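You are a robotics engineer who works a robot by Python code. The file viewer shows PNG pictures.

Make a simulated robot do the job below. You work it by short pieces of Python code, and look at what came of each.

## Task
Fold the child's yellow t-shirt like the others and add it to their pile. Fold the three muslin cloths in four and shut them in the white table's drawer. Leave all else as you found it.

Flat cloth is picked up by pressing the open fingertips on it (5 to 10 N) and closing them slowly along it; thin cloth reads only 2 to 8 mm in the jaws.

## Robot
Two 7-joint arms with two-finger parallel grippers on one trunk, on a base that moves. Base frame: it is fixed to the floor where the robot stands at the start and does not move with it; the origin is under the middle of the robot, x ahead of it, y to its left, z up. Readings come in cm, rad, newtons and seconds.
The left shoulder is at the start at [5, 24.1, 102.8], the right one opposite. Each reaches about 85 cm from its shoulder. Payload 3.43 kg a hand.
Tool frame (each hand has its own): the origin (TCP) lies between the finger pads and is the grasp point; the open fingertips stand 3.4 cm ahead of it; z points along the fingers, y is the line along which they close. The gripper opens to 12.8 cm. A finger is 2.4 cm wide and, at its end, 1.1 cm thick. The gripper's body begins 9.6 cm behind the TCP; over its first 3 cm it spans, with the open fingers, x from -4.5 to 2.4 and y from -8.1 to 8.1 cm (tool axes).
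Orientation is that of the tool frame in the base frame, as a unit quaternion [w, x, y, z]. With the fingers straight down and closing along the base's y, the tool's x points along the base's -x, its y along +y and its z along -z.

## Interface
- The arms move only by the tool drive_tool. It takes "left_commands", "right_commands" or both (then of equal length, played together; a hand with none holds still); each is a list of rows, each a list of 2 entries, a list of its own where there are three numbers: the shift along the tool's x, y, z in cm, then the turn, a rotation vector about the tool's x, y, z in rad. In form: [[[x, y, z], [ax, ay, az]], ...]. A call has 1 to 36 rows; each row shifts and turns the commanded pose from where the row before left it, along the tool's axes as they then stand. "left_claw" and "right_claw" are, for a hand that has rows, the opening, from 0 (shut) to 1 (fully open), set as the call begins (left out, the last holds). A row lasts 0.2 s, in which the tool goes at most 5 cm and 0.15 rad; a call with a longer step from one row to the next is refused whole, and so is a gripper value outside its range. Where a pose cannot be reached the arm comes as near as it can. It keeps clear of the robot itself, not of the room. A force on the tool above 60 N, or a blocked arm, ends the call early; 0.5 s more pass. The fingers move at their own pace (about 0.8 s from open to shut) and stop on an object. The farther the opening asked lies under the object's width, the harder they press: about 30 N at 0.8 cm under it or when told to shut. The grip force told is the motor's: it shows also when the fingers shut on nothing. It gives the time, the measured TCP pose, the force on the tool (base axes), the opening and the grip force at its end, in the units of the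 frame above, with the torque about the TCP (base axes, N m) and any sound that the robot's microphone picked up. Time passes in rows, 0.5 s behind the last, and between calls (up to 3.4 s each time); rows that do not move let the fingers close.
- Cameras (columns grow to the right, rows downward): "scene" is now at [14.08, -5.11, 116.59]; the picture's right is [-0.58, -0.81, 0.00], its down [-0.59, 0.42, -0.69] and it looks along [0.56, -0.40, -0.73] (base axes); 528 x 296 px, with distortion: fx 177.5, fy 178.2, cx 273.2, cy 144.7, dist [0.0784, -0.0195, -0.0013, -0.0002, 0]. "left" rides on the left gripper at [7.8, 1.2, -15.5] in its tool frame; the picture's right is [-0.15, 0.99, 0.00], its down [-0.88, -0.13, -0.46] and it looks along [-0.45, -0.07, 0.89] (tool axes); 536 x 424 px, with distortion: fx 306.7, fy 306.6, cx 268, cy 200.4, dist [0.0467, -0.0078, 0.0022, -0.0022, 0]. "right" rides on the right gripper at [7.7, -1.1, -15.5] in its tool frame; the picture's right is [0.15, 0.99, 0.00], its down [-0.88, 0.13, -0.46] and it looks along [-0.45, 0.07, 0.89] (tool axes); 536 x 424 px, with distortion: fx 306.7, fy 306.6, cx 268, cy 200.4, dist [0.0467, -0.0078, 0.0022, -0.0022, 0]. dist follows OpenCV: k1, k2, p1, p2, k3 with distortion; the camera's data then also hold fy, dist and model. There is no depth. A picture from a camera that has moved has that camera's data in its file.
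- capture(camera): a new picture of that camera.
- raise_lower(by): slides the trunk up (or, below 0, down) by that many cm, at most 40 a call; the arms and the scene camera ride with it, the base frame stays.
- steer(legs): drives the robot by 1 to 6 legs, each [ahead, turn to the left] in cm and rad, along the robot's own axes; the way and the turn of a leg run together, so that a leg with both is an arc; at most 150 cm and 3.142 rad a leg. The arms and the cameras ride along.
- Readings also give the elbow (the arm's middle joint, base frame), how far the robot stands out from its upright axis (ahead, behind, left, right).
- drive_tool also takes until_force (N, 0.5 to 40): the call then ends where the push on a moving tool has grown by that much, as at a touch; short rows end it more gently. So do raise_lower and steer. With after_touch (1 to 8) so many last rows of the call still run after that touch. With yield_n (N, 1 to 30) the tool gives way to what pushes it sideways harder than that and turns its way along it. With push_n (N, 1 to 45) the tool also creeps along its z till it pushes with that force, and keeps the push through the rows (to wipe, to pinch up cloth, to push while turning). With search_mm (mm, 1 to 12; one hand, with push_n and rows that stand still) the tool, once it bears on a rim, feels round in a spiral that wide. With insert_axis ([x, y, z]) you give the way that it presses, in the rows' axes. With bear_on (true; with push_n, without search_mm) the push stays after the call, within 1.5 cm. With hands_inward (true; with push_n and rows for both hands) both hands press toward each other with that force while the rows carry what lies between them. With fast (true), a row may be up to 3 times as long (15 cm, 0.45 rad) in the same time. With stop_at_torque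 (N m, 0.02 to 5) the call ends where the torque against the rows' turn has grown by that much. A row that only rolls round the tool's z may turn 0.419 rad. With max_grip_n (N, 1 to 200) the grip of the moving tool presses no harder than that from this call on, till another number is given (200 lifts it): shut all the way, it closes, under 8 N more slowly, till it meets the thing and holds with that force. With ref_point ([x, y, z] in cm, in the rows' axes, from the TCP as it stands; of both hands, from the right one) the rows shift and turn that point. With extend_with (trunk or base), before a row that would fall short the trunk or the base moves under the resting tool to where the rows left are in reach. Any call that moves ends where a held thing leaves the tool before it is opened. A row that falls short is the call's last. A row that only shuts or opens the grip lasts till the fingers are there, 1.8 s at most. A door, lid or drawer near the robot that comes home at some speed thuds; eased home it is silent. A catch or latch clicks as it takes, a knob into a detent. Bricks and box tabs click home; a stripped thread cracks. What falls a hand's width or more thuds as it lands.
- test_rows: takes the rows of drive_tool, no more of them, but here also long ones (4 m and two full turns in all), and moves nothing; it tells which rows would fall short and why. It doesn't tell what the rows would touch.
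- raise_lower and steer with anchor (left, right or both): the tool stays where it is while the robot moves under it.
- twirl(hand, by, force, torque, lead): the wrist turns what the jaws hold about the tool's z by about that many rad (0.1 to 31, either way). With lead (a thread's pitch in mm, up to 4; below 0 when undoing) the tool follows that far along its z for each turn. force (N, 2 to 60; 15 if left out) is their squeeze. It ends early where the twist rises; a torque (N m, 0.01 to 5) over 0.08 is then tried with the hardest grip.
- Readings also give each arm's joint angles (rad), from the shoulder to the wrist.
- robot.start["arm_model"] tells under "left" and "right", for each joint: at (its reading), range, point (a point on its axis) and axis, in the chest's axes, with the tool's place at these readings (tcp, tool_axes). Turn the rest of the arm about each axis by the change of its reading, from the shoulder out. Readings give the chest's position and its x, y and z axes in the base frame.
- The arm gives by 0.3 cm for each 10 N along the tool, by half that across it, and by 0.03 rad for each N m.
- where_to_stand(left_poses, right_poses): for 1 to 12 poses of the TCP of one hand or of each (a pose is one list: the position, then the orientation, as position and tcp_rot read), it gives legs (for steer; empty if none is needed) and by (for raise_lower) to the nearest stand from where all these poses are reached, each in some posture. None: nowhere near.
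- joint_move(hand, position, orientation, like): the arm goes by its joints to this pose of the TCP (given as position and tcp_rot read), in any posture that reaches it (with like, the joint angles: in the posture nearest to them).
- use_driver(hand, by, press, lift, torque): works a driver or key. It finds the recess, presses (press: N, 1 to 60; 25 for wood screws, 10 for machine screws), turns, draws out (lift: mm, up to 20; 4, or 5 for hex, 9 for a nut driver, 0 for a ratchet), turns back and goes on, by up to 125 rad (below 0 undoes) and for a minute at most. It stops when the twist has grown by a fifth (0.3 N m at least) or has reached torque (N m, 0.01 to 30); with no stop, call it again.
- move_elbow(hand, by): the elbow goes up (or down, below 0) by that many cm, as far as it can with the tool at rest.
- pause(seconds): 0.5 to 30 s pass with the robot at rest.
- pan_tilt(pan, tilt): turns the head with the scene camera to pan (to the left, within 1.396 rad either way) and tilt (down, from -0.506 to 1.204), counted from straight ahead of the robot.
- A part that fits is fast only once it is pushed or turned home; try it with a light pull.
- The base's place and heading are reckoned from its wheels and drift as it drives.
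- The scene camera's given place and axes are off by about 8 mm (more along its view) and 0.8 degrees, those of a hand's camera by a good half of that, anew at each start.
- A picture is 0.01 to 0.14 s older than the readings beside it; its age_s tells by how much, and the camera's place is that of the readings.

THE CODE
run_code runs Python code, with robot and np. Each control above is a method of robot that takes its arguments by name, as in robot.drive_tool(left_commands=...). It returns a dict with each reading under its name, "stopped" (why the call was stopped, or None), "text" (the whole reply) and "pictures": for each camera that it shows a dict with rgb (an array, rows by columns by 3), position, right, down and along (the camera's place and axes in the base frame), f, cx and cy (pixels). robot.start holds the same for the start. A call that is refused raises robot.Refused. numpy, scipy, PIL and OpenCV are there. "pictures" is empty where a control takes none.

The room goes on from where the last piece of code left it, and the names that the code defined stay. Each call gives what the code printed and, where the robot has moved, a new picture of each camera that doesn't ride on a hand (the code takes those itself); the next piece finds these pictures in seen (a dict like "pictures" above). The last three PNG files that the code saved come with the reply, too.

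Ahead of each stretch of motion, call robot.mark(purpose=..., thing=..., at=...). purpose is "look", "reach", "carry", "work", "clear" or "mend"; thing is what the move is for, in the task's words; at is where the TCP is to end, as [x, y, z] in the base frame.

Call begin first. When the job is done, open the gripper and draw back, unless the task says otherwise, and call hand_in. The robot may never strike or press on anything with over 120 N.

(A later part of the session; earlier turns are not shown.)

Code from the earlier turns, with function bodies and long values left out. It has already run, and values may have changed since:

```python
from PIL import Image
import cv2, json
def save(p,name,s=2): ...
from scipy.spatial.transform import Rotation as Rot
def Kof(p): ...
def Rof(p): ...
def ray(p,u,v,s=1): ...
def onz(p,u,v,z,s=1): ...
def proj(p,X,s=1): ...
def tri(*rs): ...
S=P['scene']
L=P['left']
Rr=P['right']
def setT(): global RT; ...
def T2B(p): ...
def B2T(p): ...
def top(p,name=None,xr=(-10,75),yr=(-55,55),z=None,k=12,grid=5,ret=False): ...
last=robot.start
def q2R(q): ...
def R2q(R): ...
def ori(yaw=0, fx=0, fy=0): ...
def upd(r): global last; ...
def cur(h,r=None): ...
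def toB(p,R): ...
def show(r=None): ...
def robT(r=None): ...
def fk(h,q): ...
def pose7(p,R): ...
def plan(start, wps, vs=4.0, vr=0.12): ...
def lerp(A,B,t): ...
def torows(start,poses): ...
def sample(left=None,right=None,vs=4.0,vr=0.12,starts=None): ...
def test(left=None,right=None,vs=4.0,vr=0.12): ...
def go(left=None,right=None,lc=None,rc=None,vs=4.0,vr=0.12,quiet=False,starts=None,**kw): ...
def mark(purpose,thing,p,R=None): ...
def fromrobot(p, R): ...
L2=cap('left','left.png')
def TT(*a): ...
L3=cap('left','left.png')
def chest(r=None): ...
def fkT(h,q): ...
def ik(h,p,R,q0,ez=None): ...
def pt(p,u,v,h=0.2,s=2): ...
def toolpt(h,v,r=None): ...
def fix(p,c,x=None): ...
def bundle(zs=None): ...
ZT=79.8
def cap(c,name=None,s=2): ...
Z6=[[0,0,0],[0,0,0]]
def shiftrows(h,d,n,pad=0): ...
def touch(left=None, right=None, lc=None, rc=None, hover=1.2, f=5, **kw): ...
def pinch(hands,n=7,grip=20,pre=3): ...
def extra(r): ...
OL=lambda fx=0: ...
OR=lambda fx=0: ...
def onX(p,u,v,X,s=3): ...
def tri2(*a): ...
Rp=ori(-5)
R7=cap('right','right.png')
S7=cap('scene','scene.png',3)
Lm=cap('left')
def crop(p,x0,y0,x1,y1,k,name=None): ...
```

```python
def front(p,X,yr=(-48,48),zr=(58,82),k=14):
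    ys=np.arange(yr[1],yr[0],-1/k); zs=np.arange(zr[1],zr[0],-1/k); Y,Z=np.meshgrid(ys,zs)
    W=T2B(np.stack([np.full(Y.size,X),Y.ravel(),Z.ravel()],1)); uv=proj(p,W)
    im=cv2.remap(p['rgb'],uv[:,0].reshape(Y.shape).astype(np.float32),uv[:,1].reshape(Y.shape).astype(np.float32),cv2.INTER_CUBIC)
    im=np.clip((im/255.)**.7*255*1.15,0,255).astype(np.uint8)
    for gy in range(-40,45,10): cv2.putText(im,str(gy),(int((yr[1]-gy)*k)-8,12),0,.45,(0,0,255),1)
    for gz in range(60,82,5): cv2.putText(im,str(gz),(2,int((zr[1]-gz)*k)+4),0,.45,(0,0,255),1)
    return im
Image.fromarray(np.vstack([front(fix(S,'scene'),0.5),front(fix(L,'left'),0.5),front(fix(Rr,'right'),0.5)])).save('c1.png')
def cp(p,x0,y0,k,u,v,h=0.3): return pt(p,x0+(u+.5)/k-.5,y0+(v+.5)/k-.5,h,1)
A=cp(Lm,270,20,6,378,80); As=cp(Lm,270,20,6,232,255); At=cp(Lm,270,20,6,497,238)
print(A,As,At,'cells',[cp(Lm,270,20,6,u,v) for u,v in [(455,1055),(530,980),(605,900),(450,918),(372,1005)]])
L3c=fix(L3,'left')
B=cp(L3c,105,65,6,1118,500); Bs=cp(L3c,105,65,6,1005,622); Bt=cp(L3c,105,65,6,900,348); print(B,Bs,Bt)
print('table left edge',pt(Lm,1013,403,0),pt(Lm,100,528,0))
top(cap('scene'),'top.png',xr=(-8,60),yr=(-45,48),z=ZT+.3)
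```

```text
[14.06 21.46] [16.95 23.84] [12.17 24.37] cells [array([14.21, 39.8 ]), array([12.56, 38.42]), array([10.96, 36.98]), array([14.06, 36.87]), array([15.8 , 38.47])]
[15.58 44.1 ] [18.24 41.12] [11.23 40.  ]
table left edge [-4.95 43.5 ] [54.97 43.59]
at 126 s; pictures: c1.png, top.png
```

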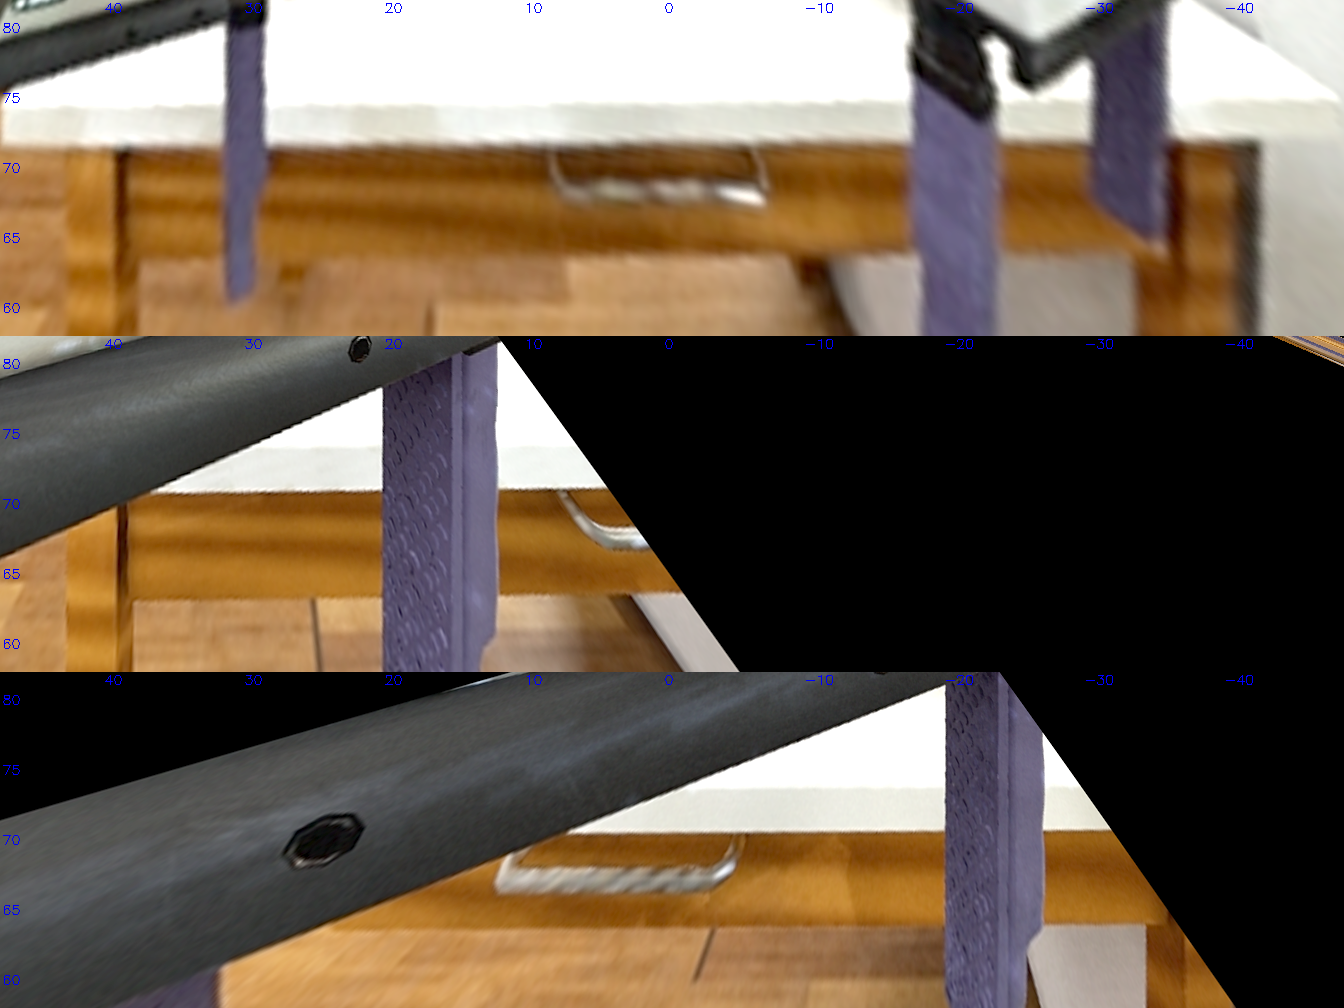

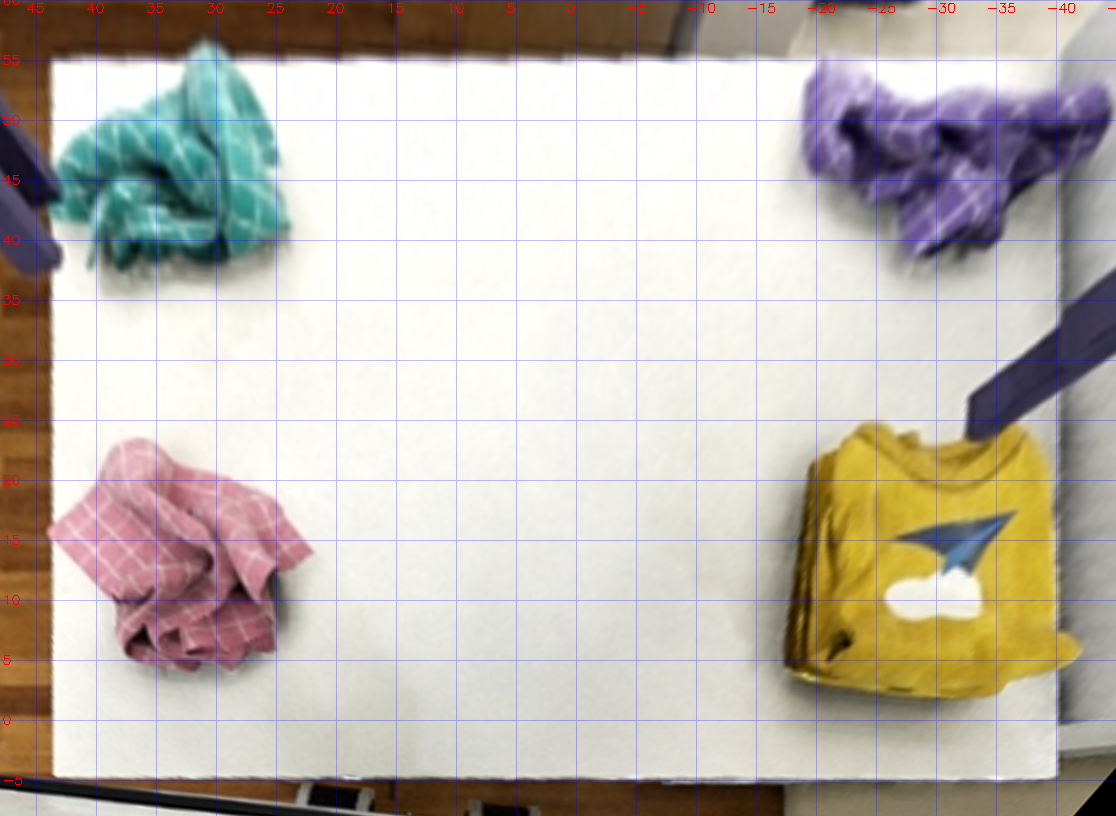

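```python
def oy(yaw,a=0,b=0): return ori(yaw)*Rot.from_euler('y',a,degrees=True)*Rot.from_euler('x',b,degrees=True)
def uv(deg): return np.array([np.cos(np.radians(deg)),np.sin(np.radians(deg))])
pA=np.r_[A+2.2*uv(39)+2.05*uv(129),0.55]; pB=np.r_[B+2.3*uv(-48)+2.05*uv(222),0.55]
RA=oy(39,-14); RB=oy(132,14)
print(pA,pB)
back=np.r_[-1.8*uv(129),0]
lw=[(pB+[2,0,10],oy(115,12)),(pB+[0,0,4],RB)]; rw=[([13,8,14],oy(25,-10)),(pA+back+[0,0,4],RA)]
t=test(lw+[(pB,RB)],rw+[(pA,RA)])
if 'every row' in t['text']:
    mark('reach','pink muslin cloth',pA,RA)
    go(lw,rw,lc=3.4,rc=3.4)
    L7=cap('left','left.png'); R7=cap('right','right.png')
```

```text
[14.47 24.44  0.55] [15.59 41.02  0.55]
13 rows: every row is in reach
t 128.7 stopped: None
  left tip [15.57 41.07  4.51] z [ 0.17 -0.18 -0.97] x [ 0.65 -0.72  0.25] w 3.42 g 0.1 F [ 0.92 -0.57  1.7 ] elb [ -8.71  68.57 112.6 ] q [ 1.51  1.53 -1.6   2.34 -1.66  1.25  0.08]
  right tip [15.71 23.1   4.7 ] z [ 0.19  0.15 -0.97] x [-0.76 -0.61 -0.24] w 3.56 g 0.1 F [-1.46  0.33  1.2 ] elb [ 10.84 -10.91 114.2 ] q [ 1.62 -0.01 -1.68  1.75  1.39 -1.32  1.01]
   ["left joints allow a turn about the tool's z of: [2.967, -2.793]", "right joints allow a turn about the tool's z of: [2.269, -4.014]"]
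at 129 s; pictures: scene, left.png, right.png
```

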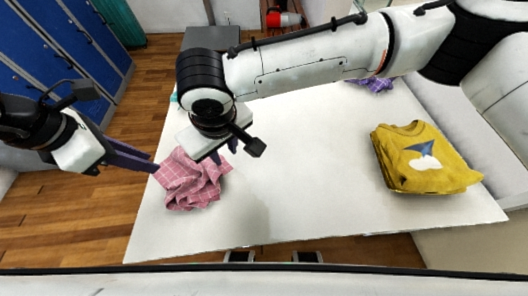

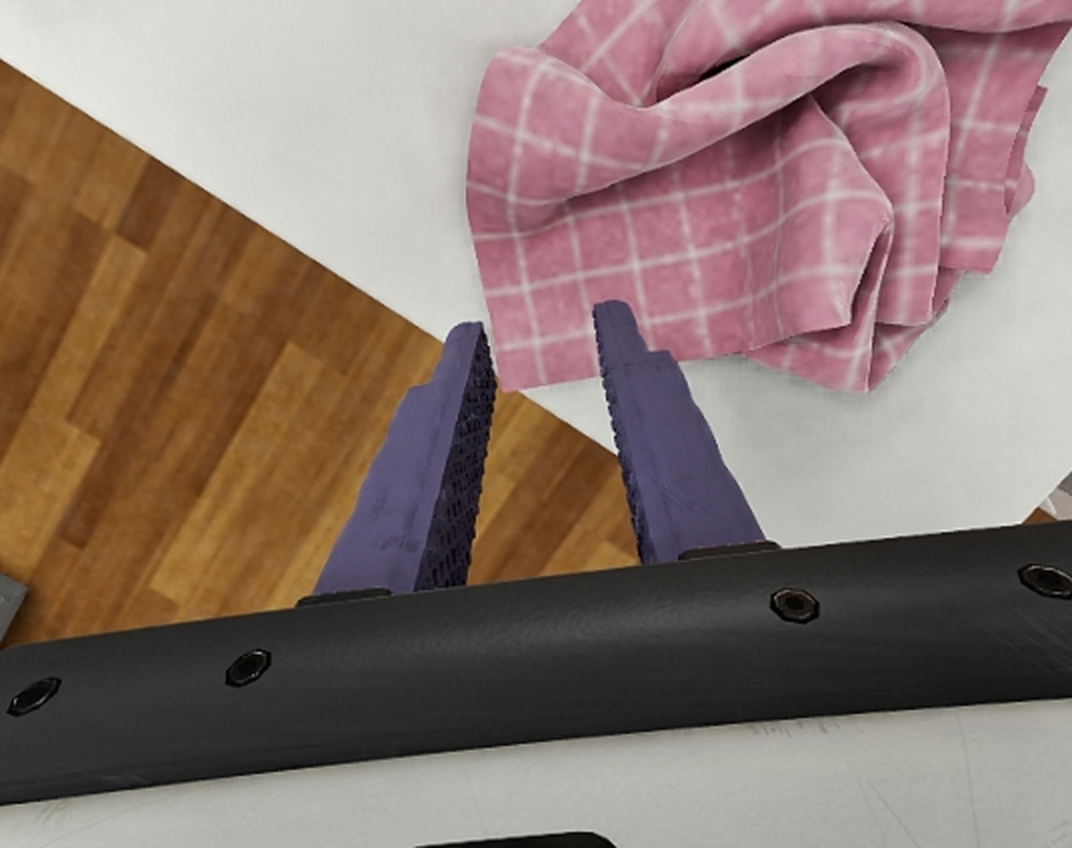

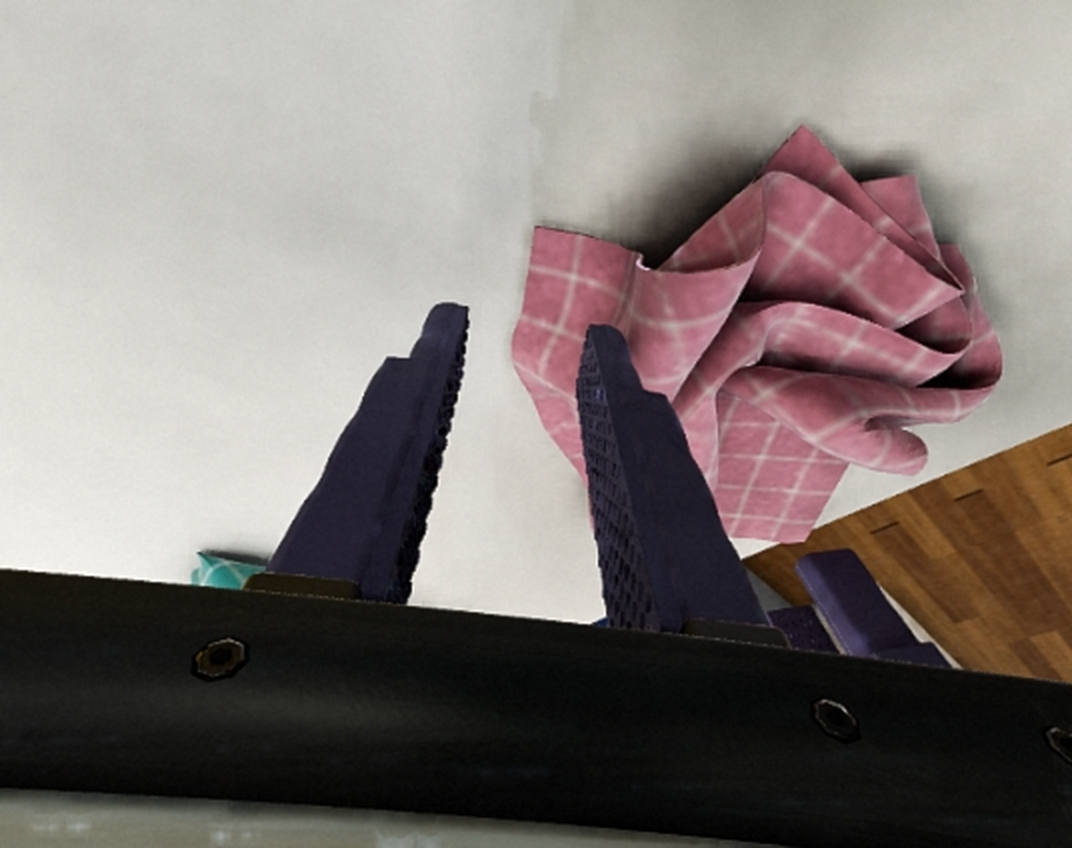

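```python
A2=pt(R7,535,226,.25); B2=pt(L7,503,391,.2); print(A,A2,pt(R7,512,345,.25),pt(R7,638,253,.25),B,B2,pt(L7,470,230,.2),pt(L7,735,353,.2))
pA=np.r_[A2+2.2*uv(39)+2.0*uv(129),0.5]; pB=np.r_[B2+2.3*uv(-48)+2.1*uv(222),0.5]
touch([(pB+[0,0,1.6],RB),(pB,RB)],[(pA+back*.8+[0,0,1.5],RA),(pA,RA)],hover=0.8,vs=1.5)
L6=cap('left'); R6=cap('right')
mark('work','pink muslin cloth',pA,RA)
pinch(['left','right'],pre=3)
L7=cap('left'); R7=cap('right')
def quad(ps,name='c1.png',box=(130,60,410,290),k=2.5):
    ims=[np.array(Image.fromarray(p['rgb'][box[1]:box[3],box[0]:box[2]]).resize((int((box[2]-box[0])*k),int((box[3]-box[1])*k)),Image.BICUBIC)) for p in ps]
    rows=[np.hstack(ims[i:i+2]) for i in range(0,len(ims),2)]; Image.fromarray(np.vstack(rows)).save(name)
quad([L6,R6,L7,R7])
```

```text
[14.06 21.46] [14.13 21.72] [18.29 24.82] [12.1  24.93] [15.58 44.1 ] [15.78 43.99] [20.23 39.39] [ 9.01 37.6 ]
   ["left joints allow a turn about the tool's z of: [2.967, -2.793]", "right joints allow a turn about the tool's z of: [2.443, -4.014]"]
t 131.0 stopped: stopped in row 4 (left hand): the force on the tool changed by as much as was asked; the commanded pose now lies on the row's line, as far along as the tool got
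  left tip [15.8  40.85  0.65] z [ 0.16 -0.17 -0.97] x [ 0.65 -0.72  0.23] w 3.42 g 0.1 F [ 1.86 -0.48  2.2 ] elb [ -7.39  68.28 112.  ] q [ 1.42  1.49 -1.66  2.31 -1.77  1.17  0.11]
  right tip [14.55 24.66  0.65] z [ 0.19  0.16 -0.97] x [-0.75 -0.61 -0.25] w 3.35 g 0.5 F [-0.09 -1.03  1.8 ] elb [ 10.82  -9.17 111.7 ] q [ 1.54 -0.06 -1.75  1.72  1.3  -1.27  1.05]
   ["left joints allow a turn about the tool's z of: [2.967, -2.793]", "right joints allow a turn about the tool's z of: [2.618, -4.014]", "stopped in row 4 (left hand): the force on the tool changed by as much as was asked; the commanded pose now lies on the row's line, as far along as the tool got"]
t 134.0 stopped: None
  left tip [15.79 40.75  0.64] z [ 0.16 -0.18 -0.97] x [ 0.65 -0.72  0.24] w 0.24 g 18.3 F [ 2.25 -1.84  7.6 ] elb [ -7.47  68.25 112.  ] q [ 1.41  1.49 -1.65  2.31 -1.77  1.16  0.11]
  right tip [14.55 24.78  0.61] z [ 0.18  0.16 -0.97] x [-0.75 -0.61 -0.25] w 0.22 g 16.7 F [-0.63 -0.06  8.1 ] elb [ 10.82  -9.17 111.6 ] q [ 1.54 -0.06 -1.74  1.71  1.3  -1.27  1.04]
at 134 s; pictures: scene, c1.png
```

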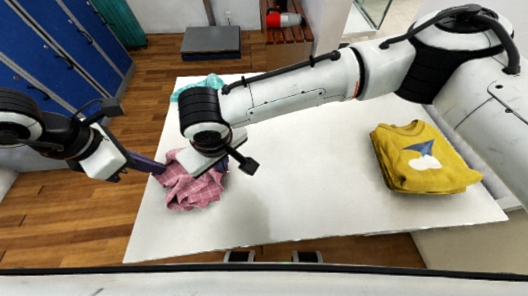

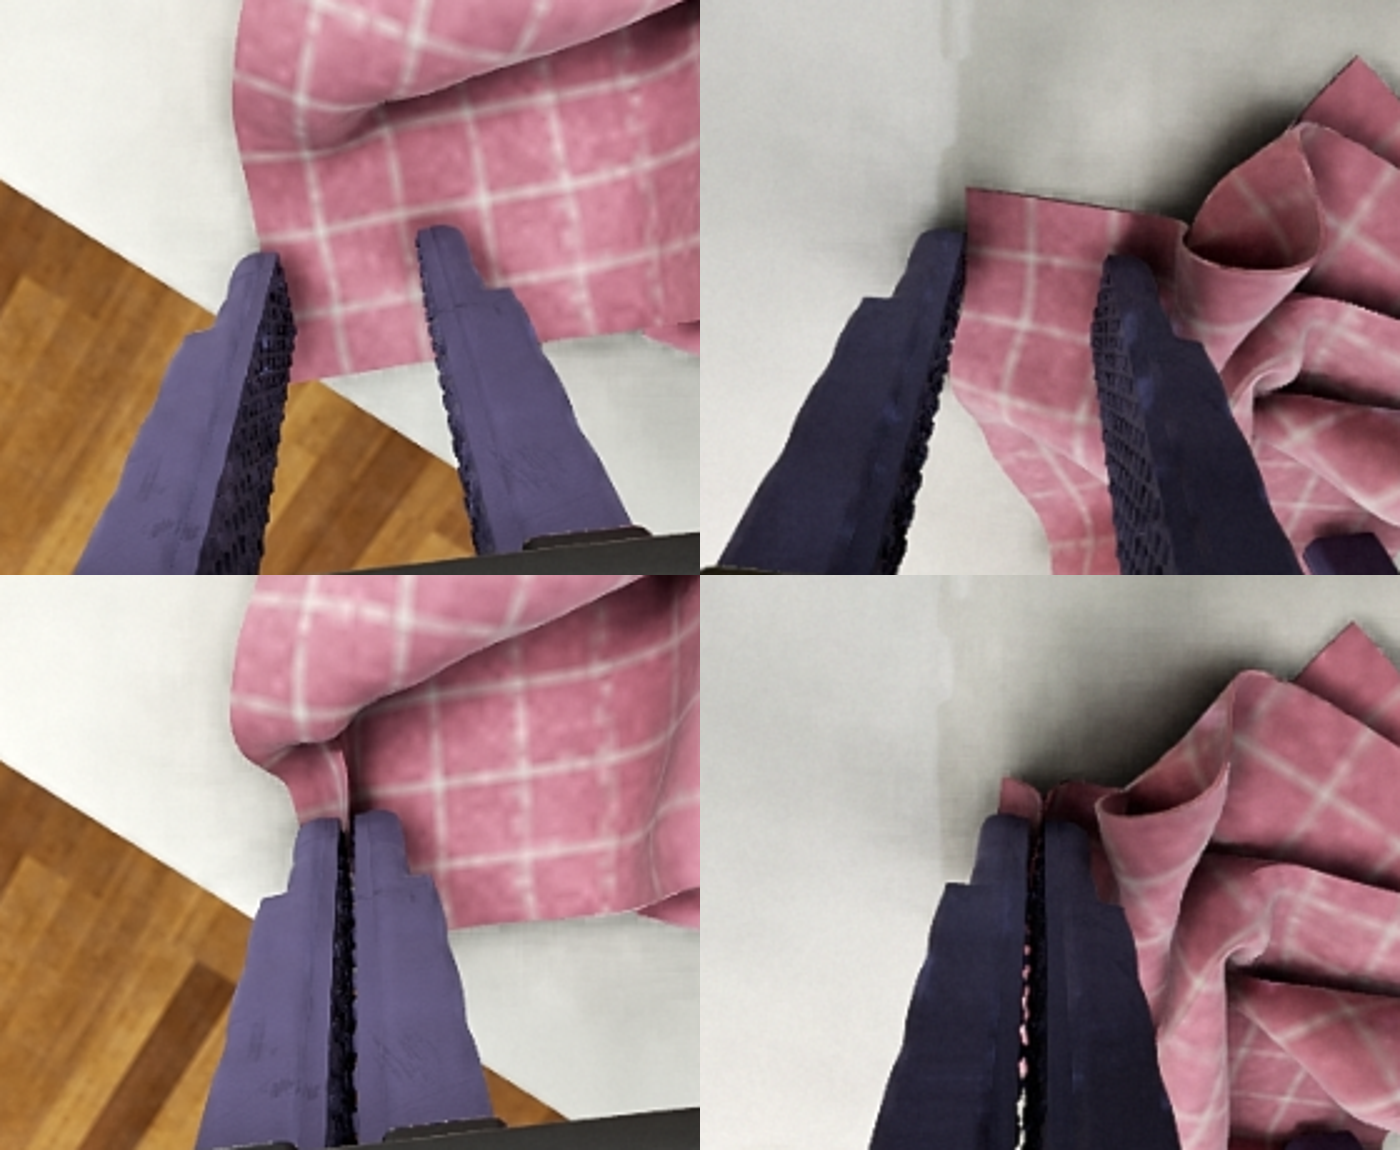

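```python
mark('work','pink muslin cloth',[22,28,32],oy(90,14))
r=upd(robot.raise_lower(by=9)); show(); print(last['trunk travel left (down, up)'])
lw=[([19,35,20],oy(110,14)),([22,28,32],oy(90,14))]; rw=[([18,15,20],oy(65,-14)),([22,6,32],oy(90,-14))]
t=test(lw,rw)
if 'every row' in t['text']:
    go(lw,rw,vs=3)
    L7=cap('left','left.png'); R7=cap('right','right.png'); S7=cap('scene','scene.png',3)
```

```text
t 135.7 stopped: None
  left tip [15.81 40.85  9.31] z [ 0.16 -0.17 -0.97] x [ 0.65 -0.73  0.24] w 0.24 g 18.4 F [ 2.37  2.05 -1.5 ] elb [ -7.47  68.25 120.9 ] q [ 1.44  1.49 -1.69  2.31 -1.78  1.16  0.11]
  right tip [14.62 24.72  9.21] z [ 0.19  0.16 -0.97] x [-0.75 -0.61 -0.24] w 0.22 g 17.1 F [-0.23 -0.21 -0.7 ] elb [ 10.78  -9.08 120.4 ] q [ 1.54 -0.07 -1.75  1.71  1.3  -1.27  1.04]
[-39.0, 1.1]
8 rows: every row is in reach
t 138.3 stopped: None
  left tip [22.05 28.05 32.08] z [ 0.   -0.24 -0.97] x [ 0.   -0.97  0.24] w 0.24 g 17.9 F [-0.08 -0.8  -1.  ] elb [  7.45  58.73 127.4 ] q [ 1.82  0.89 -1.36  1.82 -1.2   1.69 -0.44]
  right tip [21.91  6.02 32.08] z [-0.    0.24 -0.97] x [-0.01 -0.97 -0.24] w 0.2 g 16.8 F [-0.06 -0.36 -1.  ] elb [  6.35 -24.34 128.8 ] q [ 1.8   0.45 -1.37  1.56  1.9  -1.66 -0.48]
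   ["left joints allow a turn about the tool's z of: [2.618, -3.491]", "right joints allow a turn about the tool's z of: [4.014, -2.443]"]
at 139 s; pictures: scene, left.png, right.png, scene.png
```

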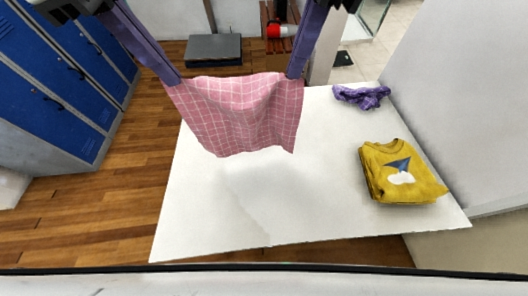

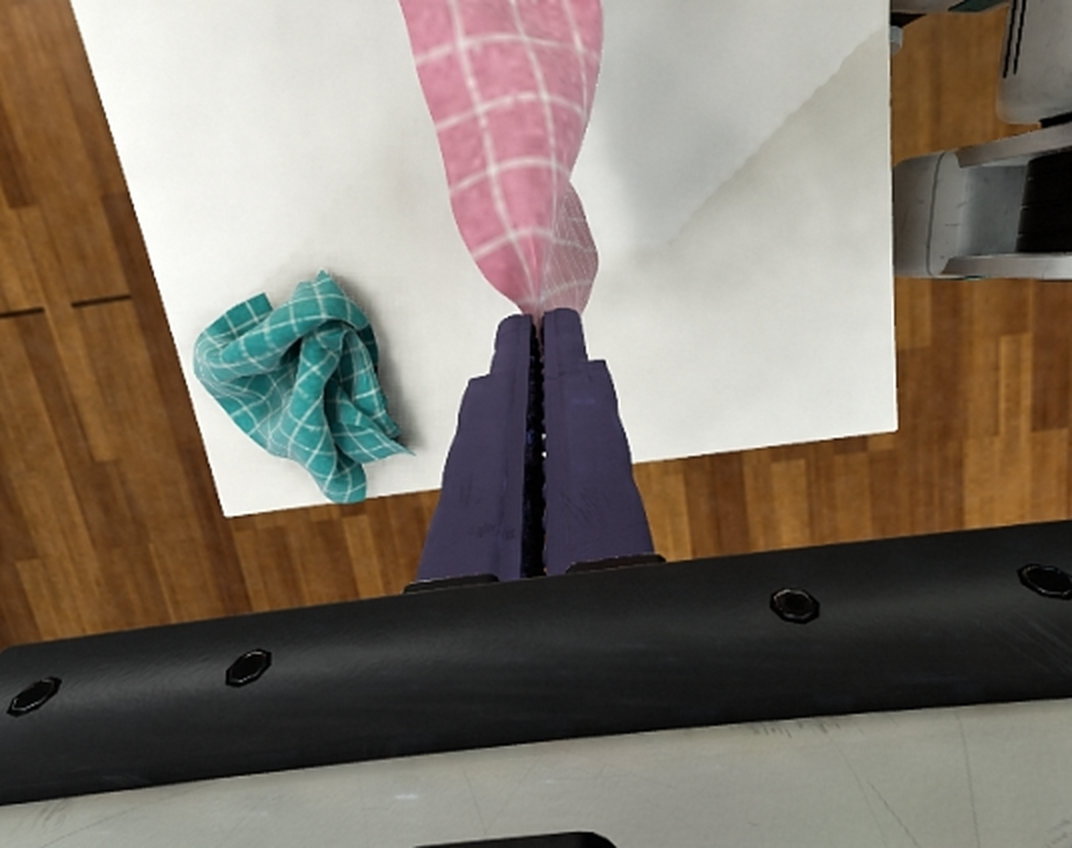

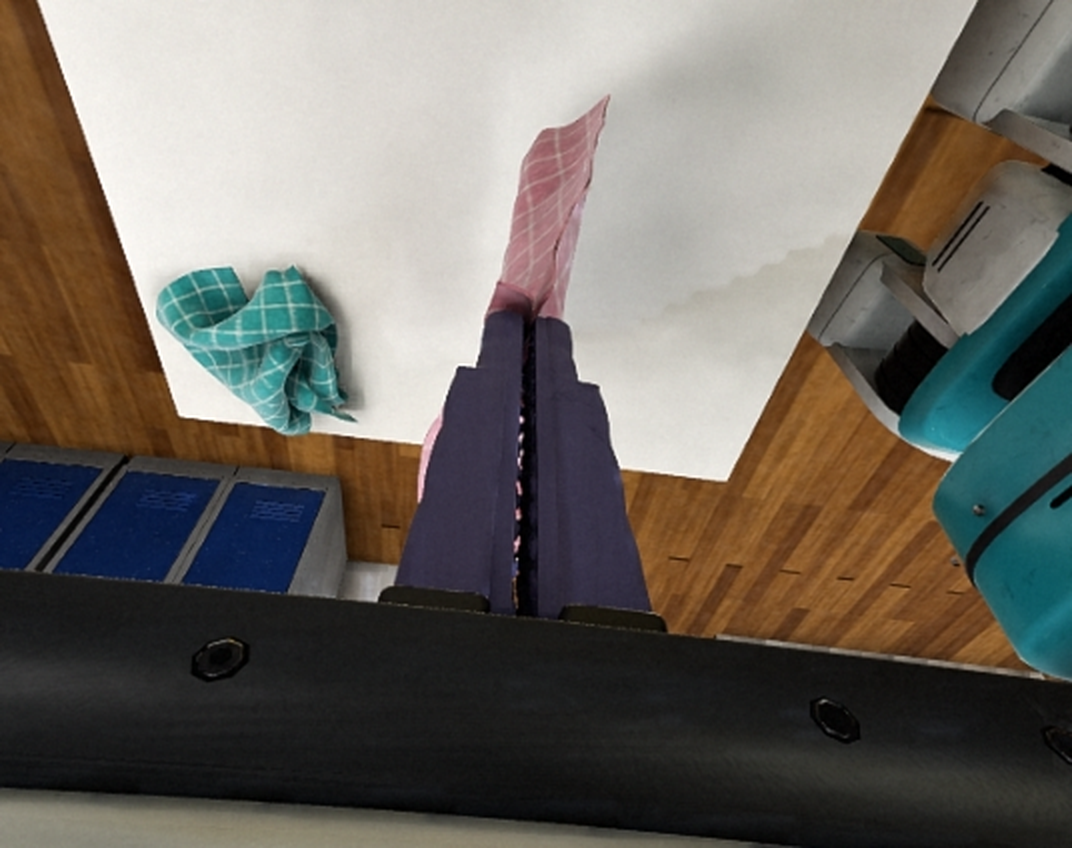

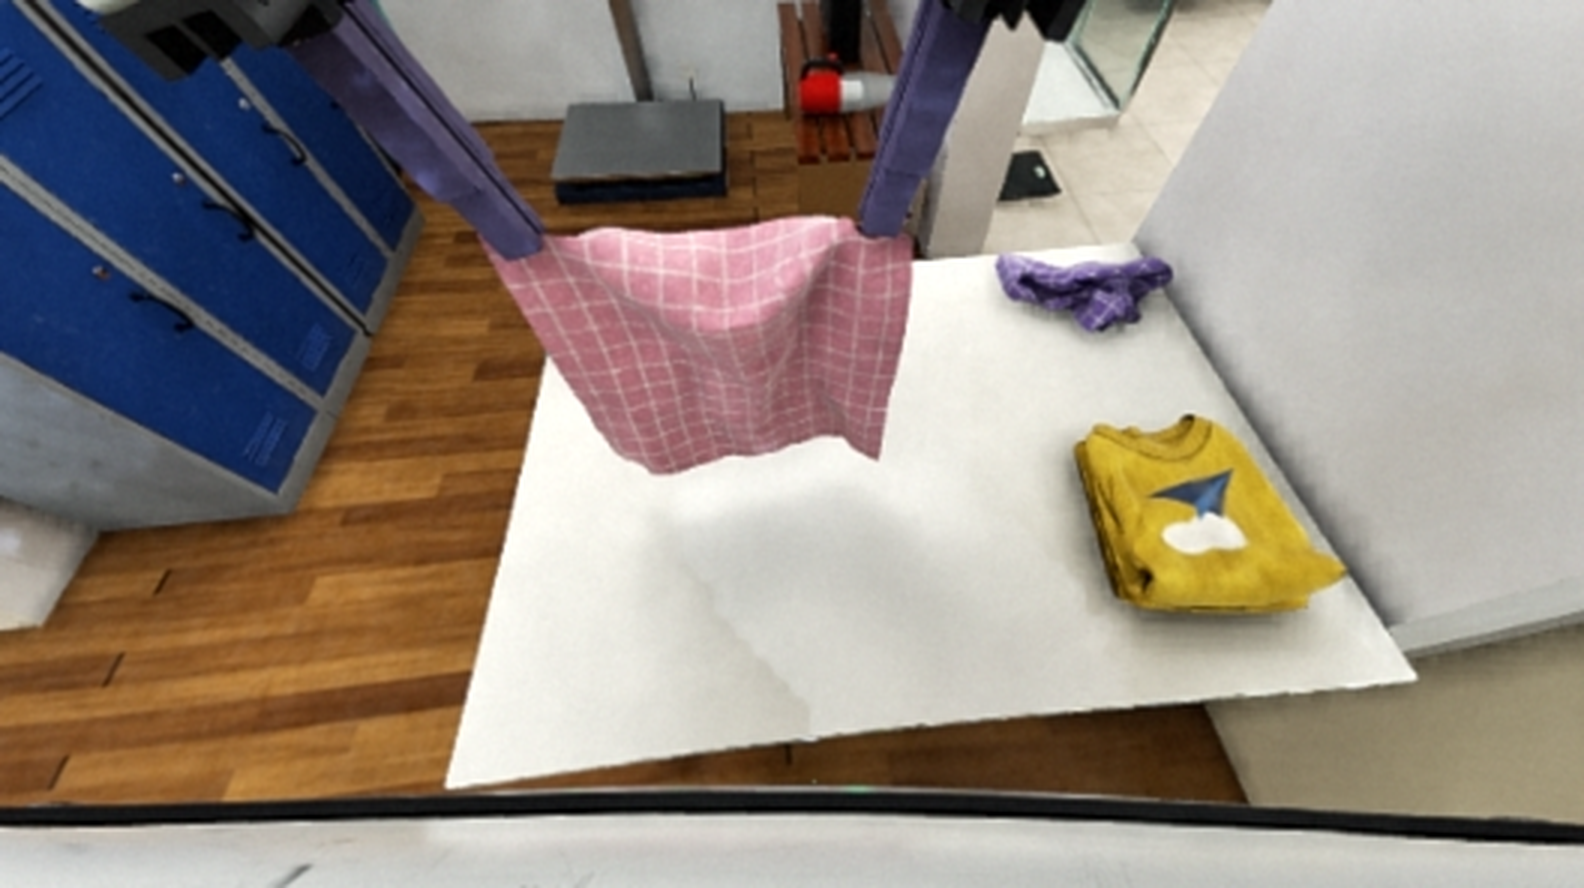

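```python
print(tri2((S7,879,461,3),(R7,610,95,2)))
crop(S7,150,60,315,170,9,'c1.png'); Lteal1=L7; Rteal1=R7
```

```text
(array([17.99,  4.44,  7.26]), [0.02, 0.02])
at 139 s; pictures: c1.png
```

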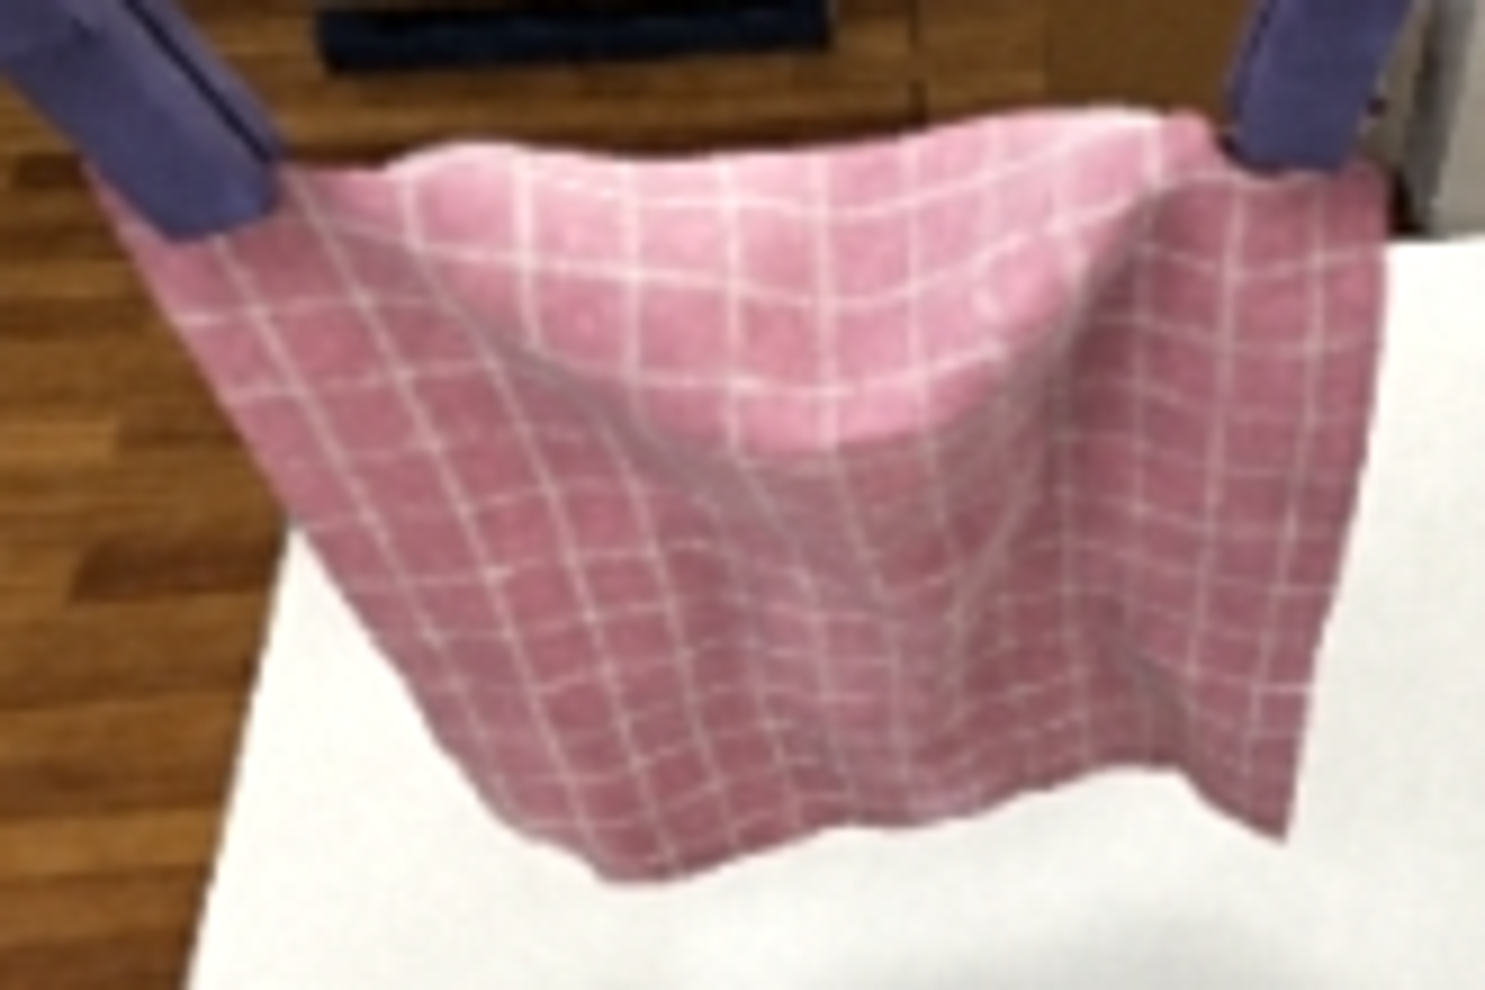

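```python
def pair(c,ang,sep,h,aL=0,aR=0,fyL=0,fyR=0,fxL=0,fxR=0,yL=90,yR=90):
    # ang: 0 = side by side (left at +Y); +90 = right hand far
    d=uv(90+ang)*sep/2
    RL=Rot.from_rotvec(np.radians([fyL,-fxL,0]))*oy(yL+ang,aL); RR=Rot.from_rotvec(np.radians([fyR,-fxR,0]))*oy(yR+ang,aR)
    return (np.r_[np.array(c)+d,h],RL),(np.r_[np.array(c)-d,h],RR)
def split(ps): return [p[0] for p in ps],[p[1] for p in ps]
XM=17.0; SEP=24.5
turn=[pair([21,17],22,24,31,12,-12),pair([20,17],45,SEP,30,10,-9),pair([18.5,17],68,SEP,29,7,-6),pair([XM,17],90,SEP,27.5,4,-3)]
drag=[pair([XM,14],90,SEP,24.5,4,-3),pair([XM,6],90,SEP,20,4,-3,-8),pair([XM,-2],90,SEP,15,4,-3,-18),pair([XM,-9],90,SEP,10.5,4,-3,-28),pair([XM,-13],90,SEP,8,4,-3,-33)]
back_=[pair([XM,-8],90,SEP,9,4,-3,-25),pair([XM,-2],90,SEP,7,4,-3,-12),pair([XM,3],90,SEP,1.5,4,-3,0)]
test(*split(turn+drag+back_))
```

```text
28 rows: every row is in reach
at 142 s; pictures: scene
```

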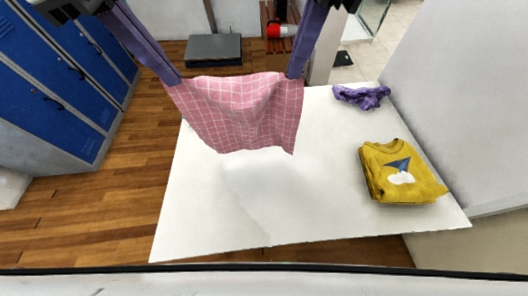

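```python
mark('work','pink muslin cloth',drag[-1][1][0],drag[-1][1][1])
go(*split(turn+drag),vs=3,vr=0.13)
L7=cap('left','left.png'); R7=cap('right','right.png'); S7=cap('scene','scene.png',3)
```

```text
t 147.3 stopped: None
  left tip [  4.66 -12.95   8.02] z [ 0.07 -0.54 -0.84] x [1.   0.03 0.06] w 0.24 g 18.4 F [2.52 0.26 0.2 ] elb [ 14.05  27.49 121.  ] q [ 1.56 -0.18 -1.93  1.75 -2.1   0.78  2.32]
  right tip [ 29.31 -12.96   7.93] z [-0.05  0.01 -1.  ] x [ 1.   -0.   -0.05] w 0.2 g 17.0 F [-2.3  -0.49 -0.6 ] elb [  4.81 -27.99 118.8 ] q [ 1.45  0.58 -1.61  1.27  1.54 -1.48 -2.56]
   ["left joints allow a turn about the tool's z of: [0.873, -1.396]", "right joints allow a turn about the tool's z of: [5.585, -0.349]"]
at 147 s; pictures: scene, left.png, right.png, scene.png
```

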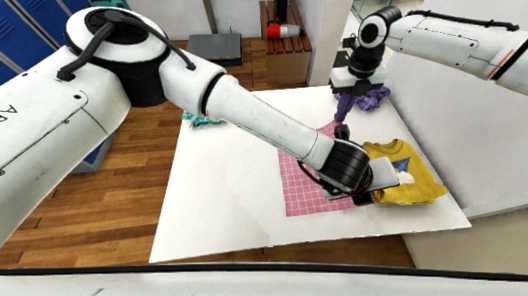

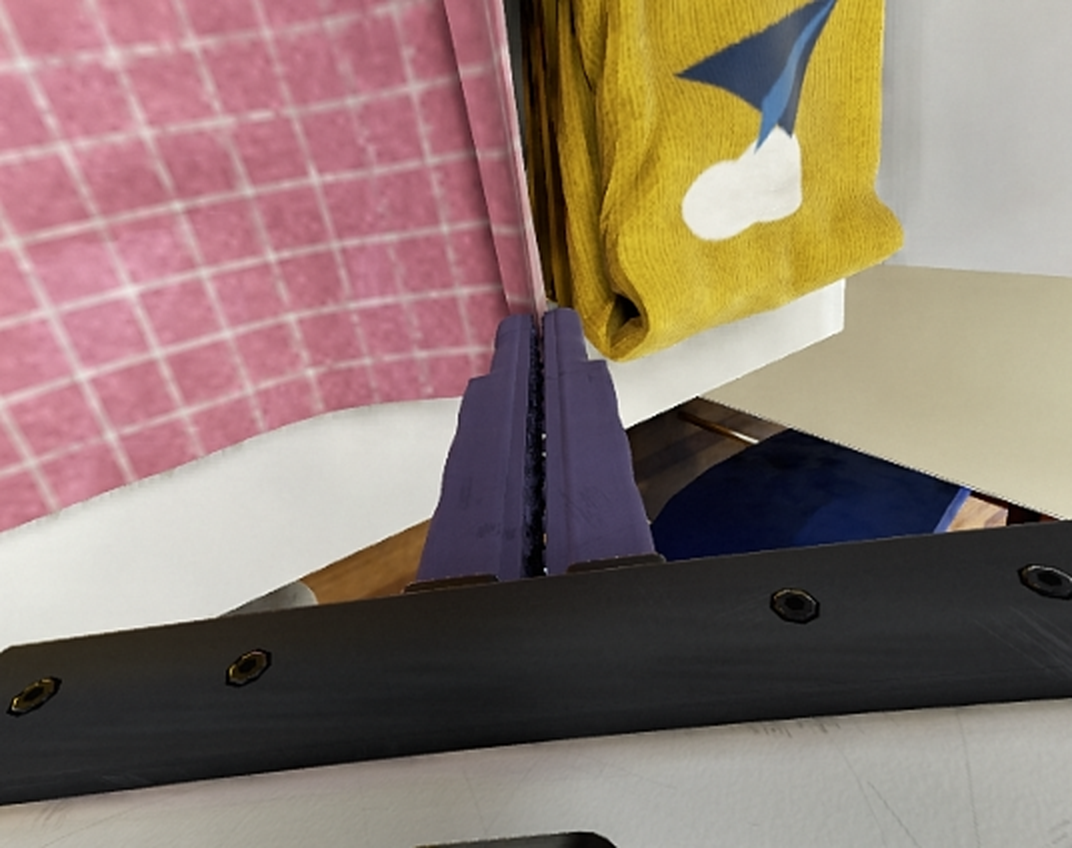

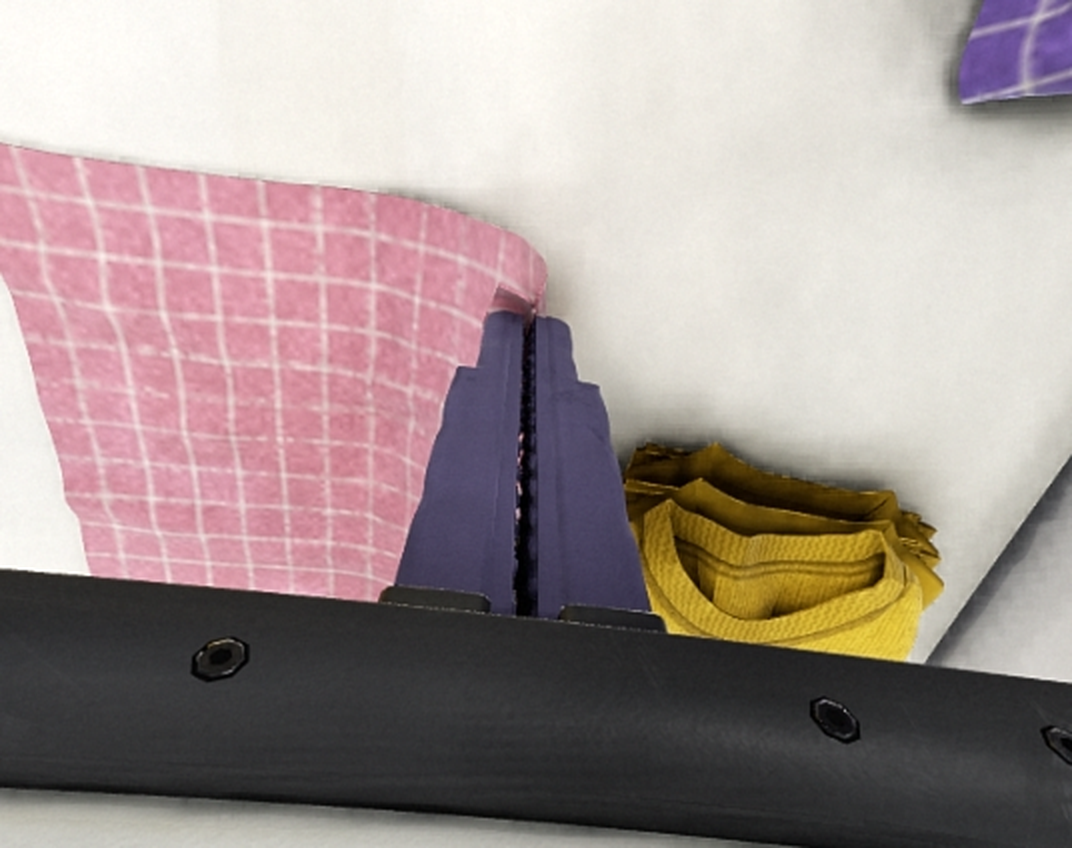

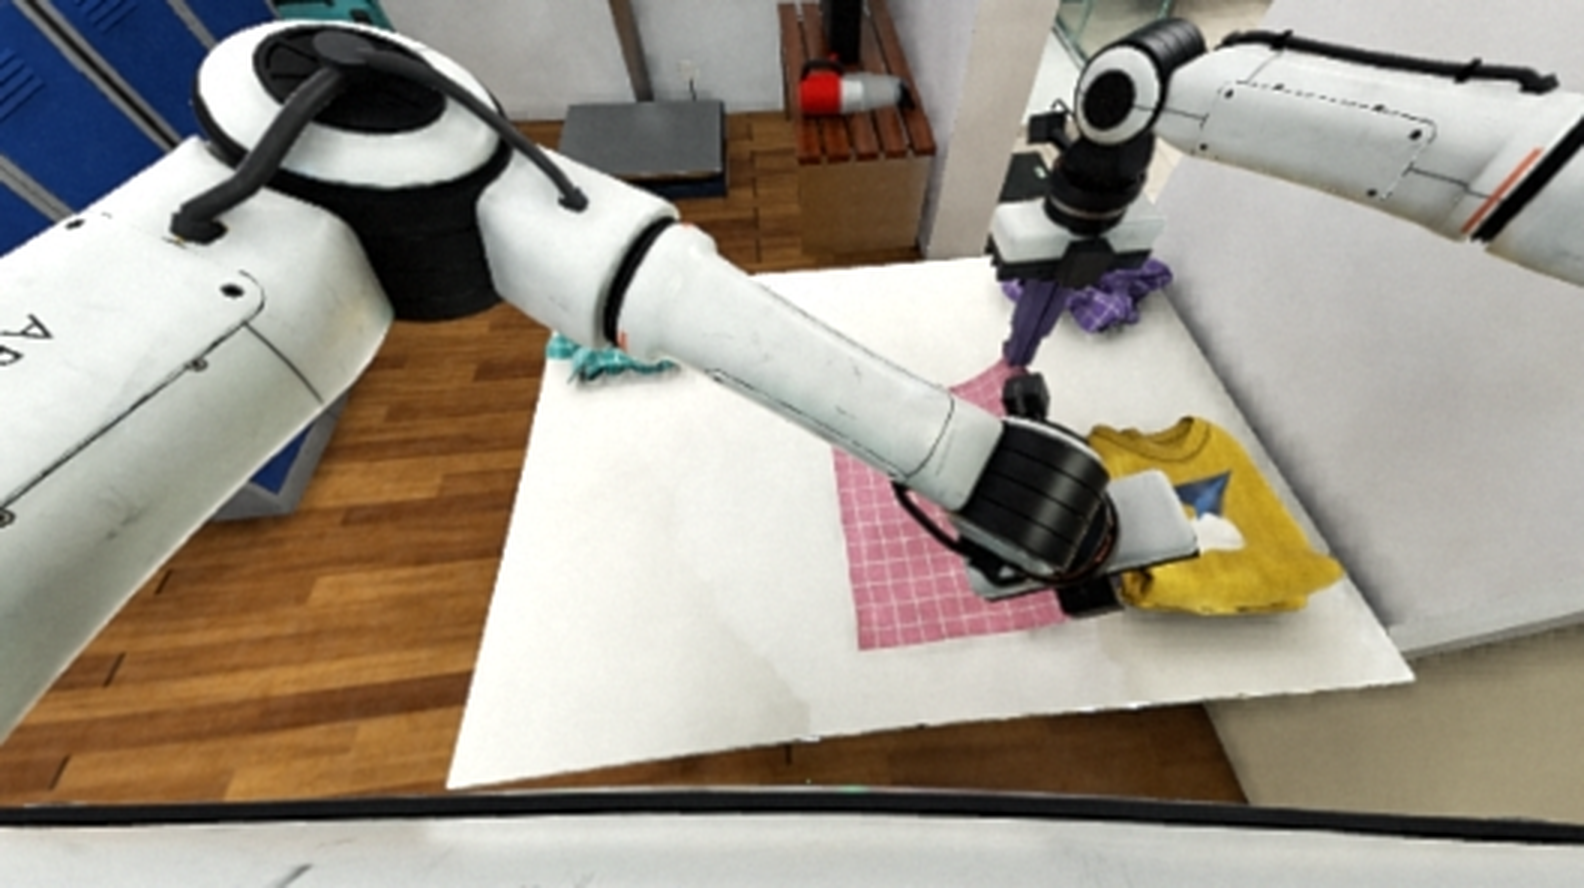

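```python
print(pt(S7,860,650,.2,3),pt(S7,833,450,.2,3),pt(R7,0,272,.2),pt(R7,85,565,.2),pt(R7,0,143,.2),pt(L7,0,530,.2))
go(*split([pair([XM,-14.2],90,SEP,5,4,-3,-33)]),vs=2,quiet=True)
R7=cap('right'); S7=cap('scene')
crop(S7,260,130,400,230,8,'c1.png'); save(R7,'right.png')
```

```text
[1.85 8.32] [24.08  8.31] [25.83  8.76] [9.06 8.75] [31.07  7.35] [2.02 3.43]
   ["left joints allow a turn about the tool's z of: [0.524, -1.396]", "right joints allow a turn about the tool's z of: [5.585, -0.349]"]
at 148 s; pictures: scene, c1.png, right.png
```

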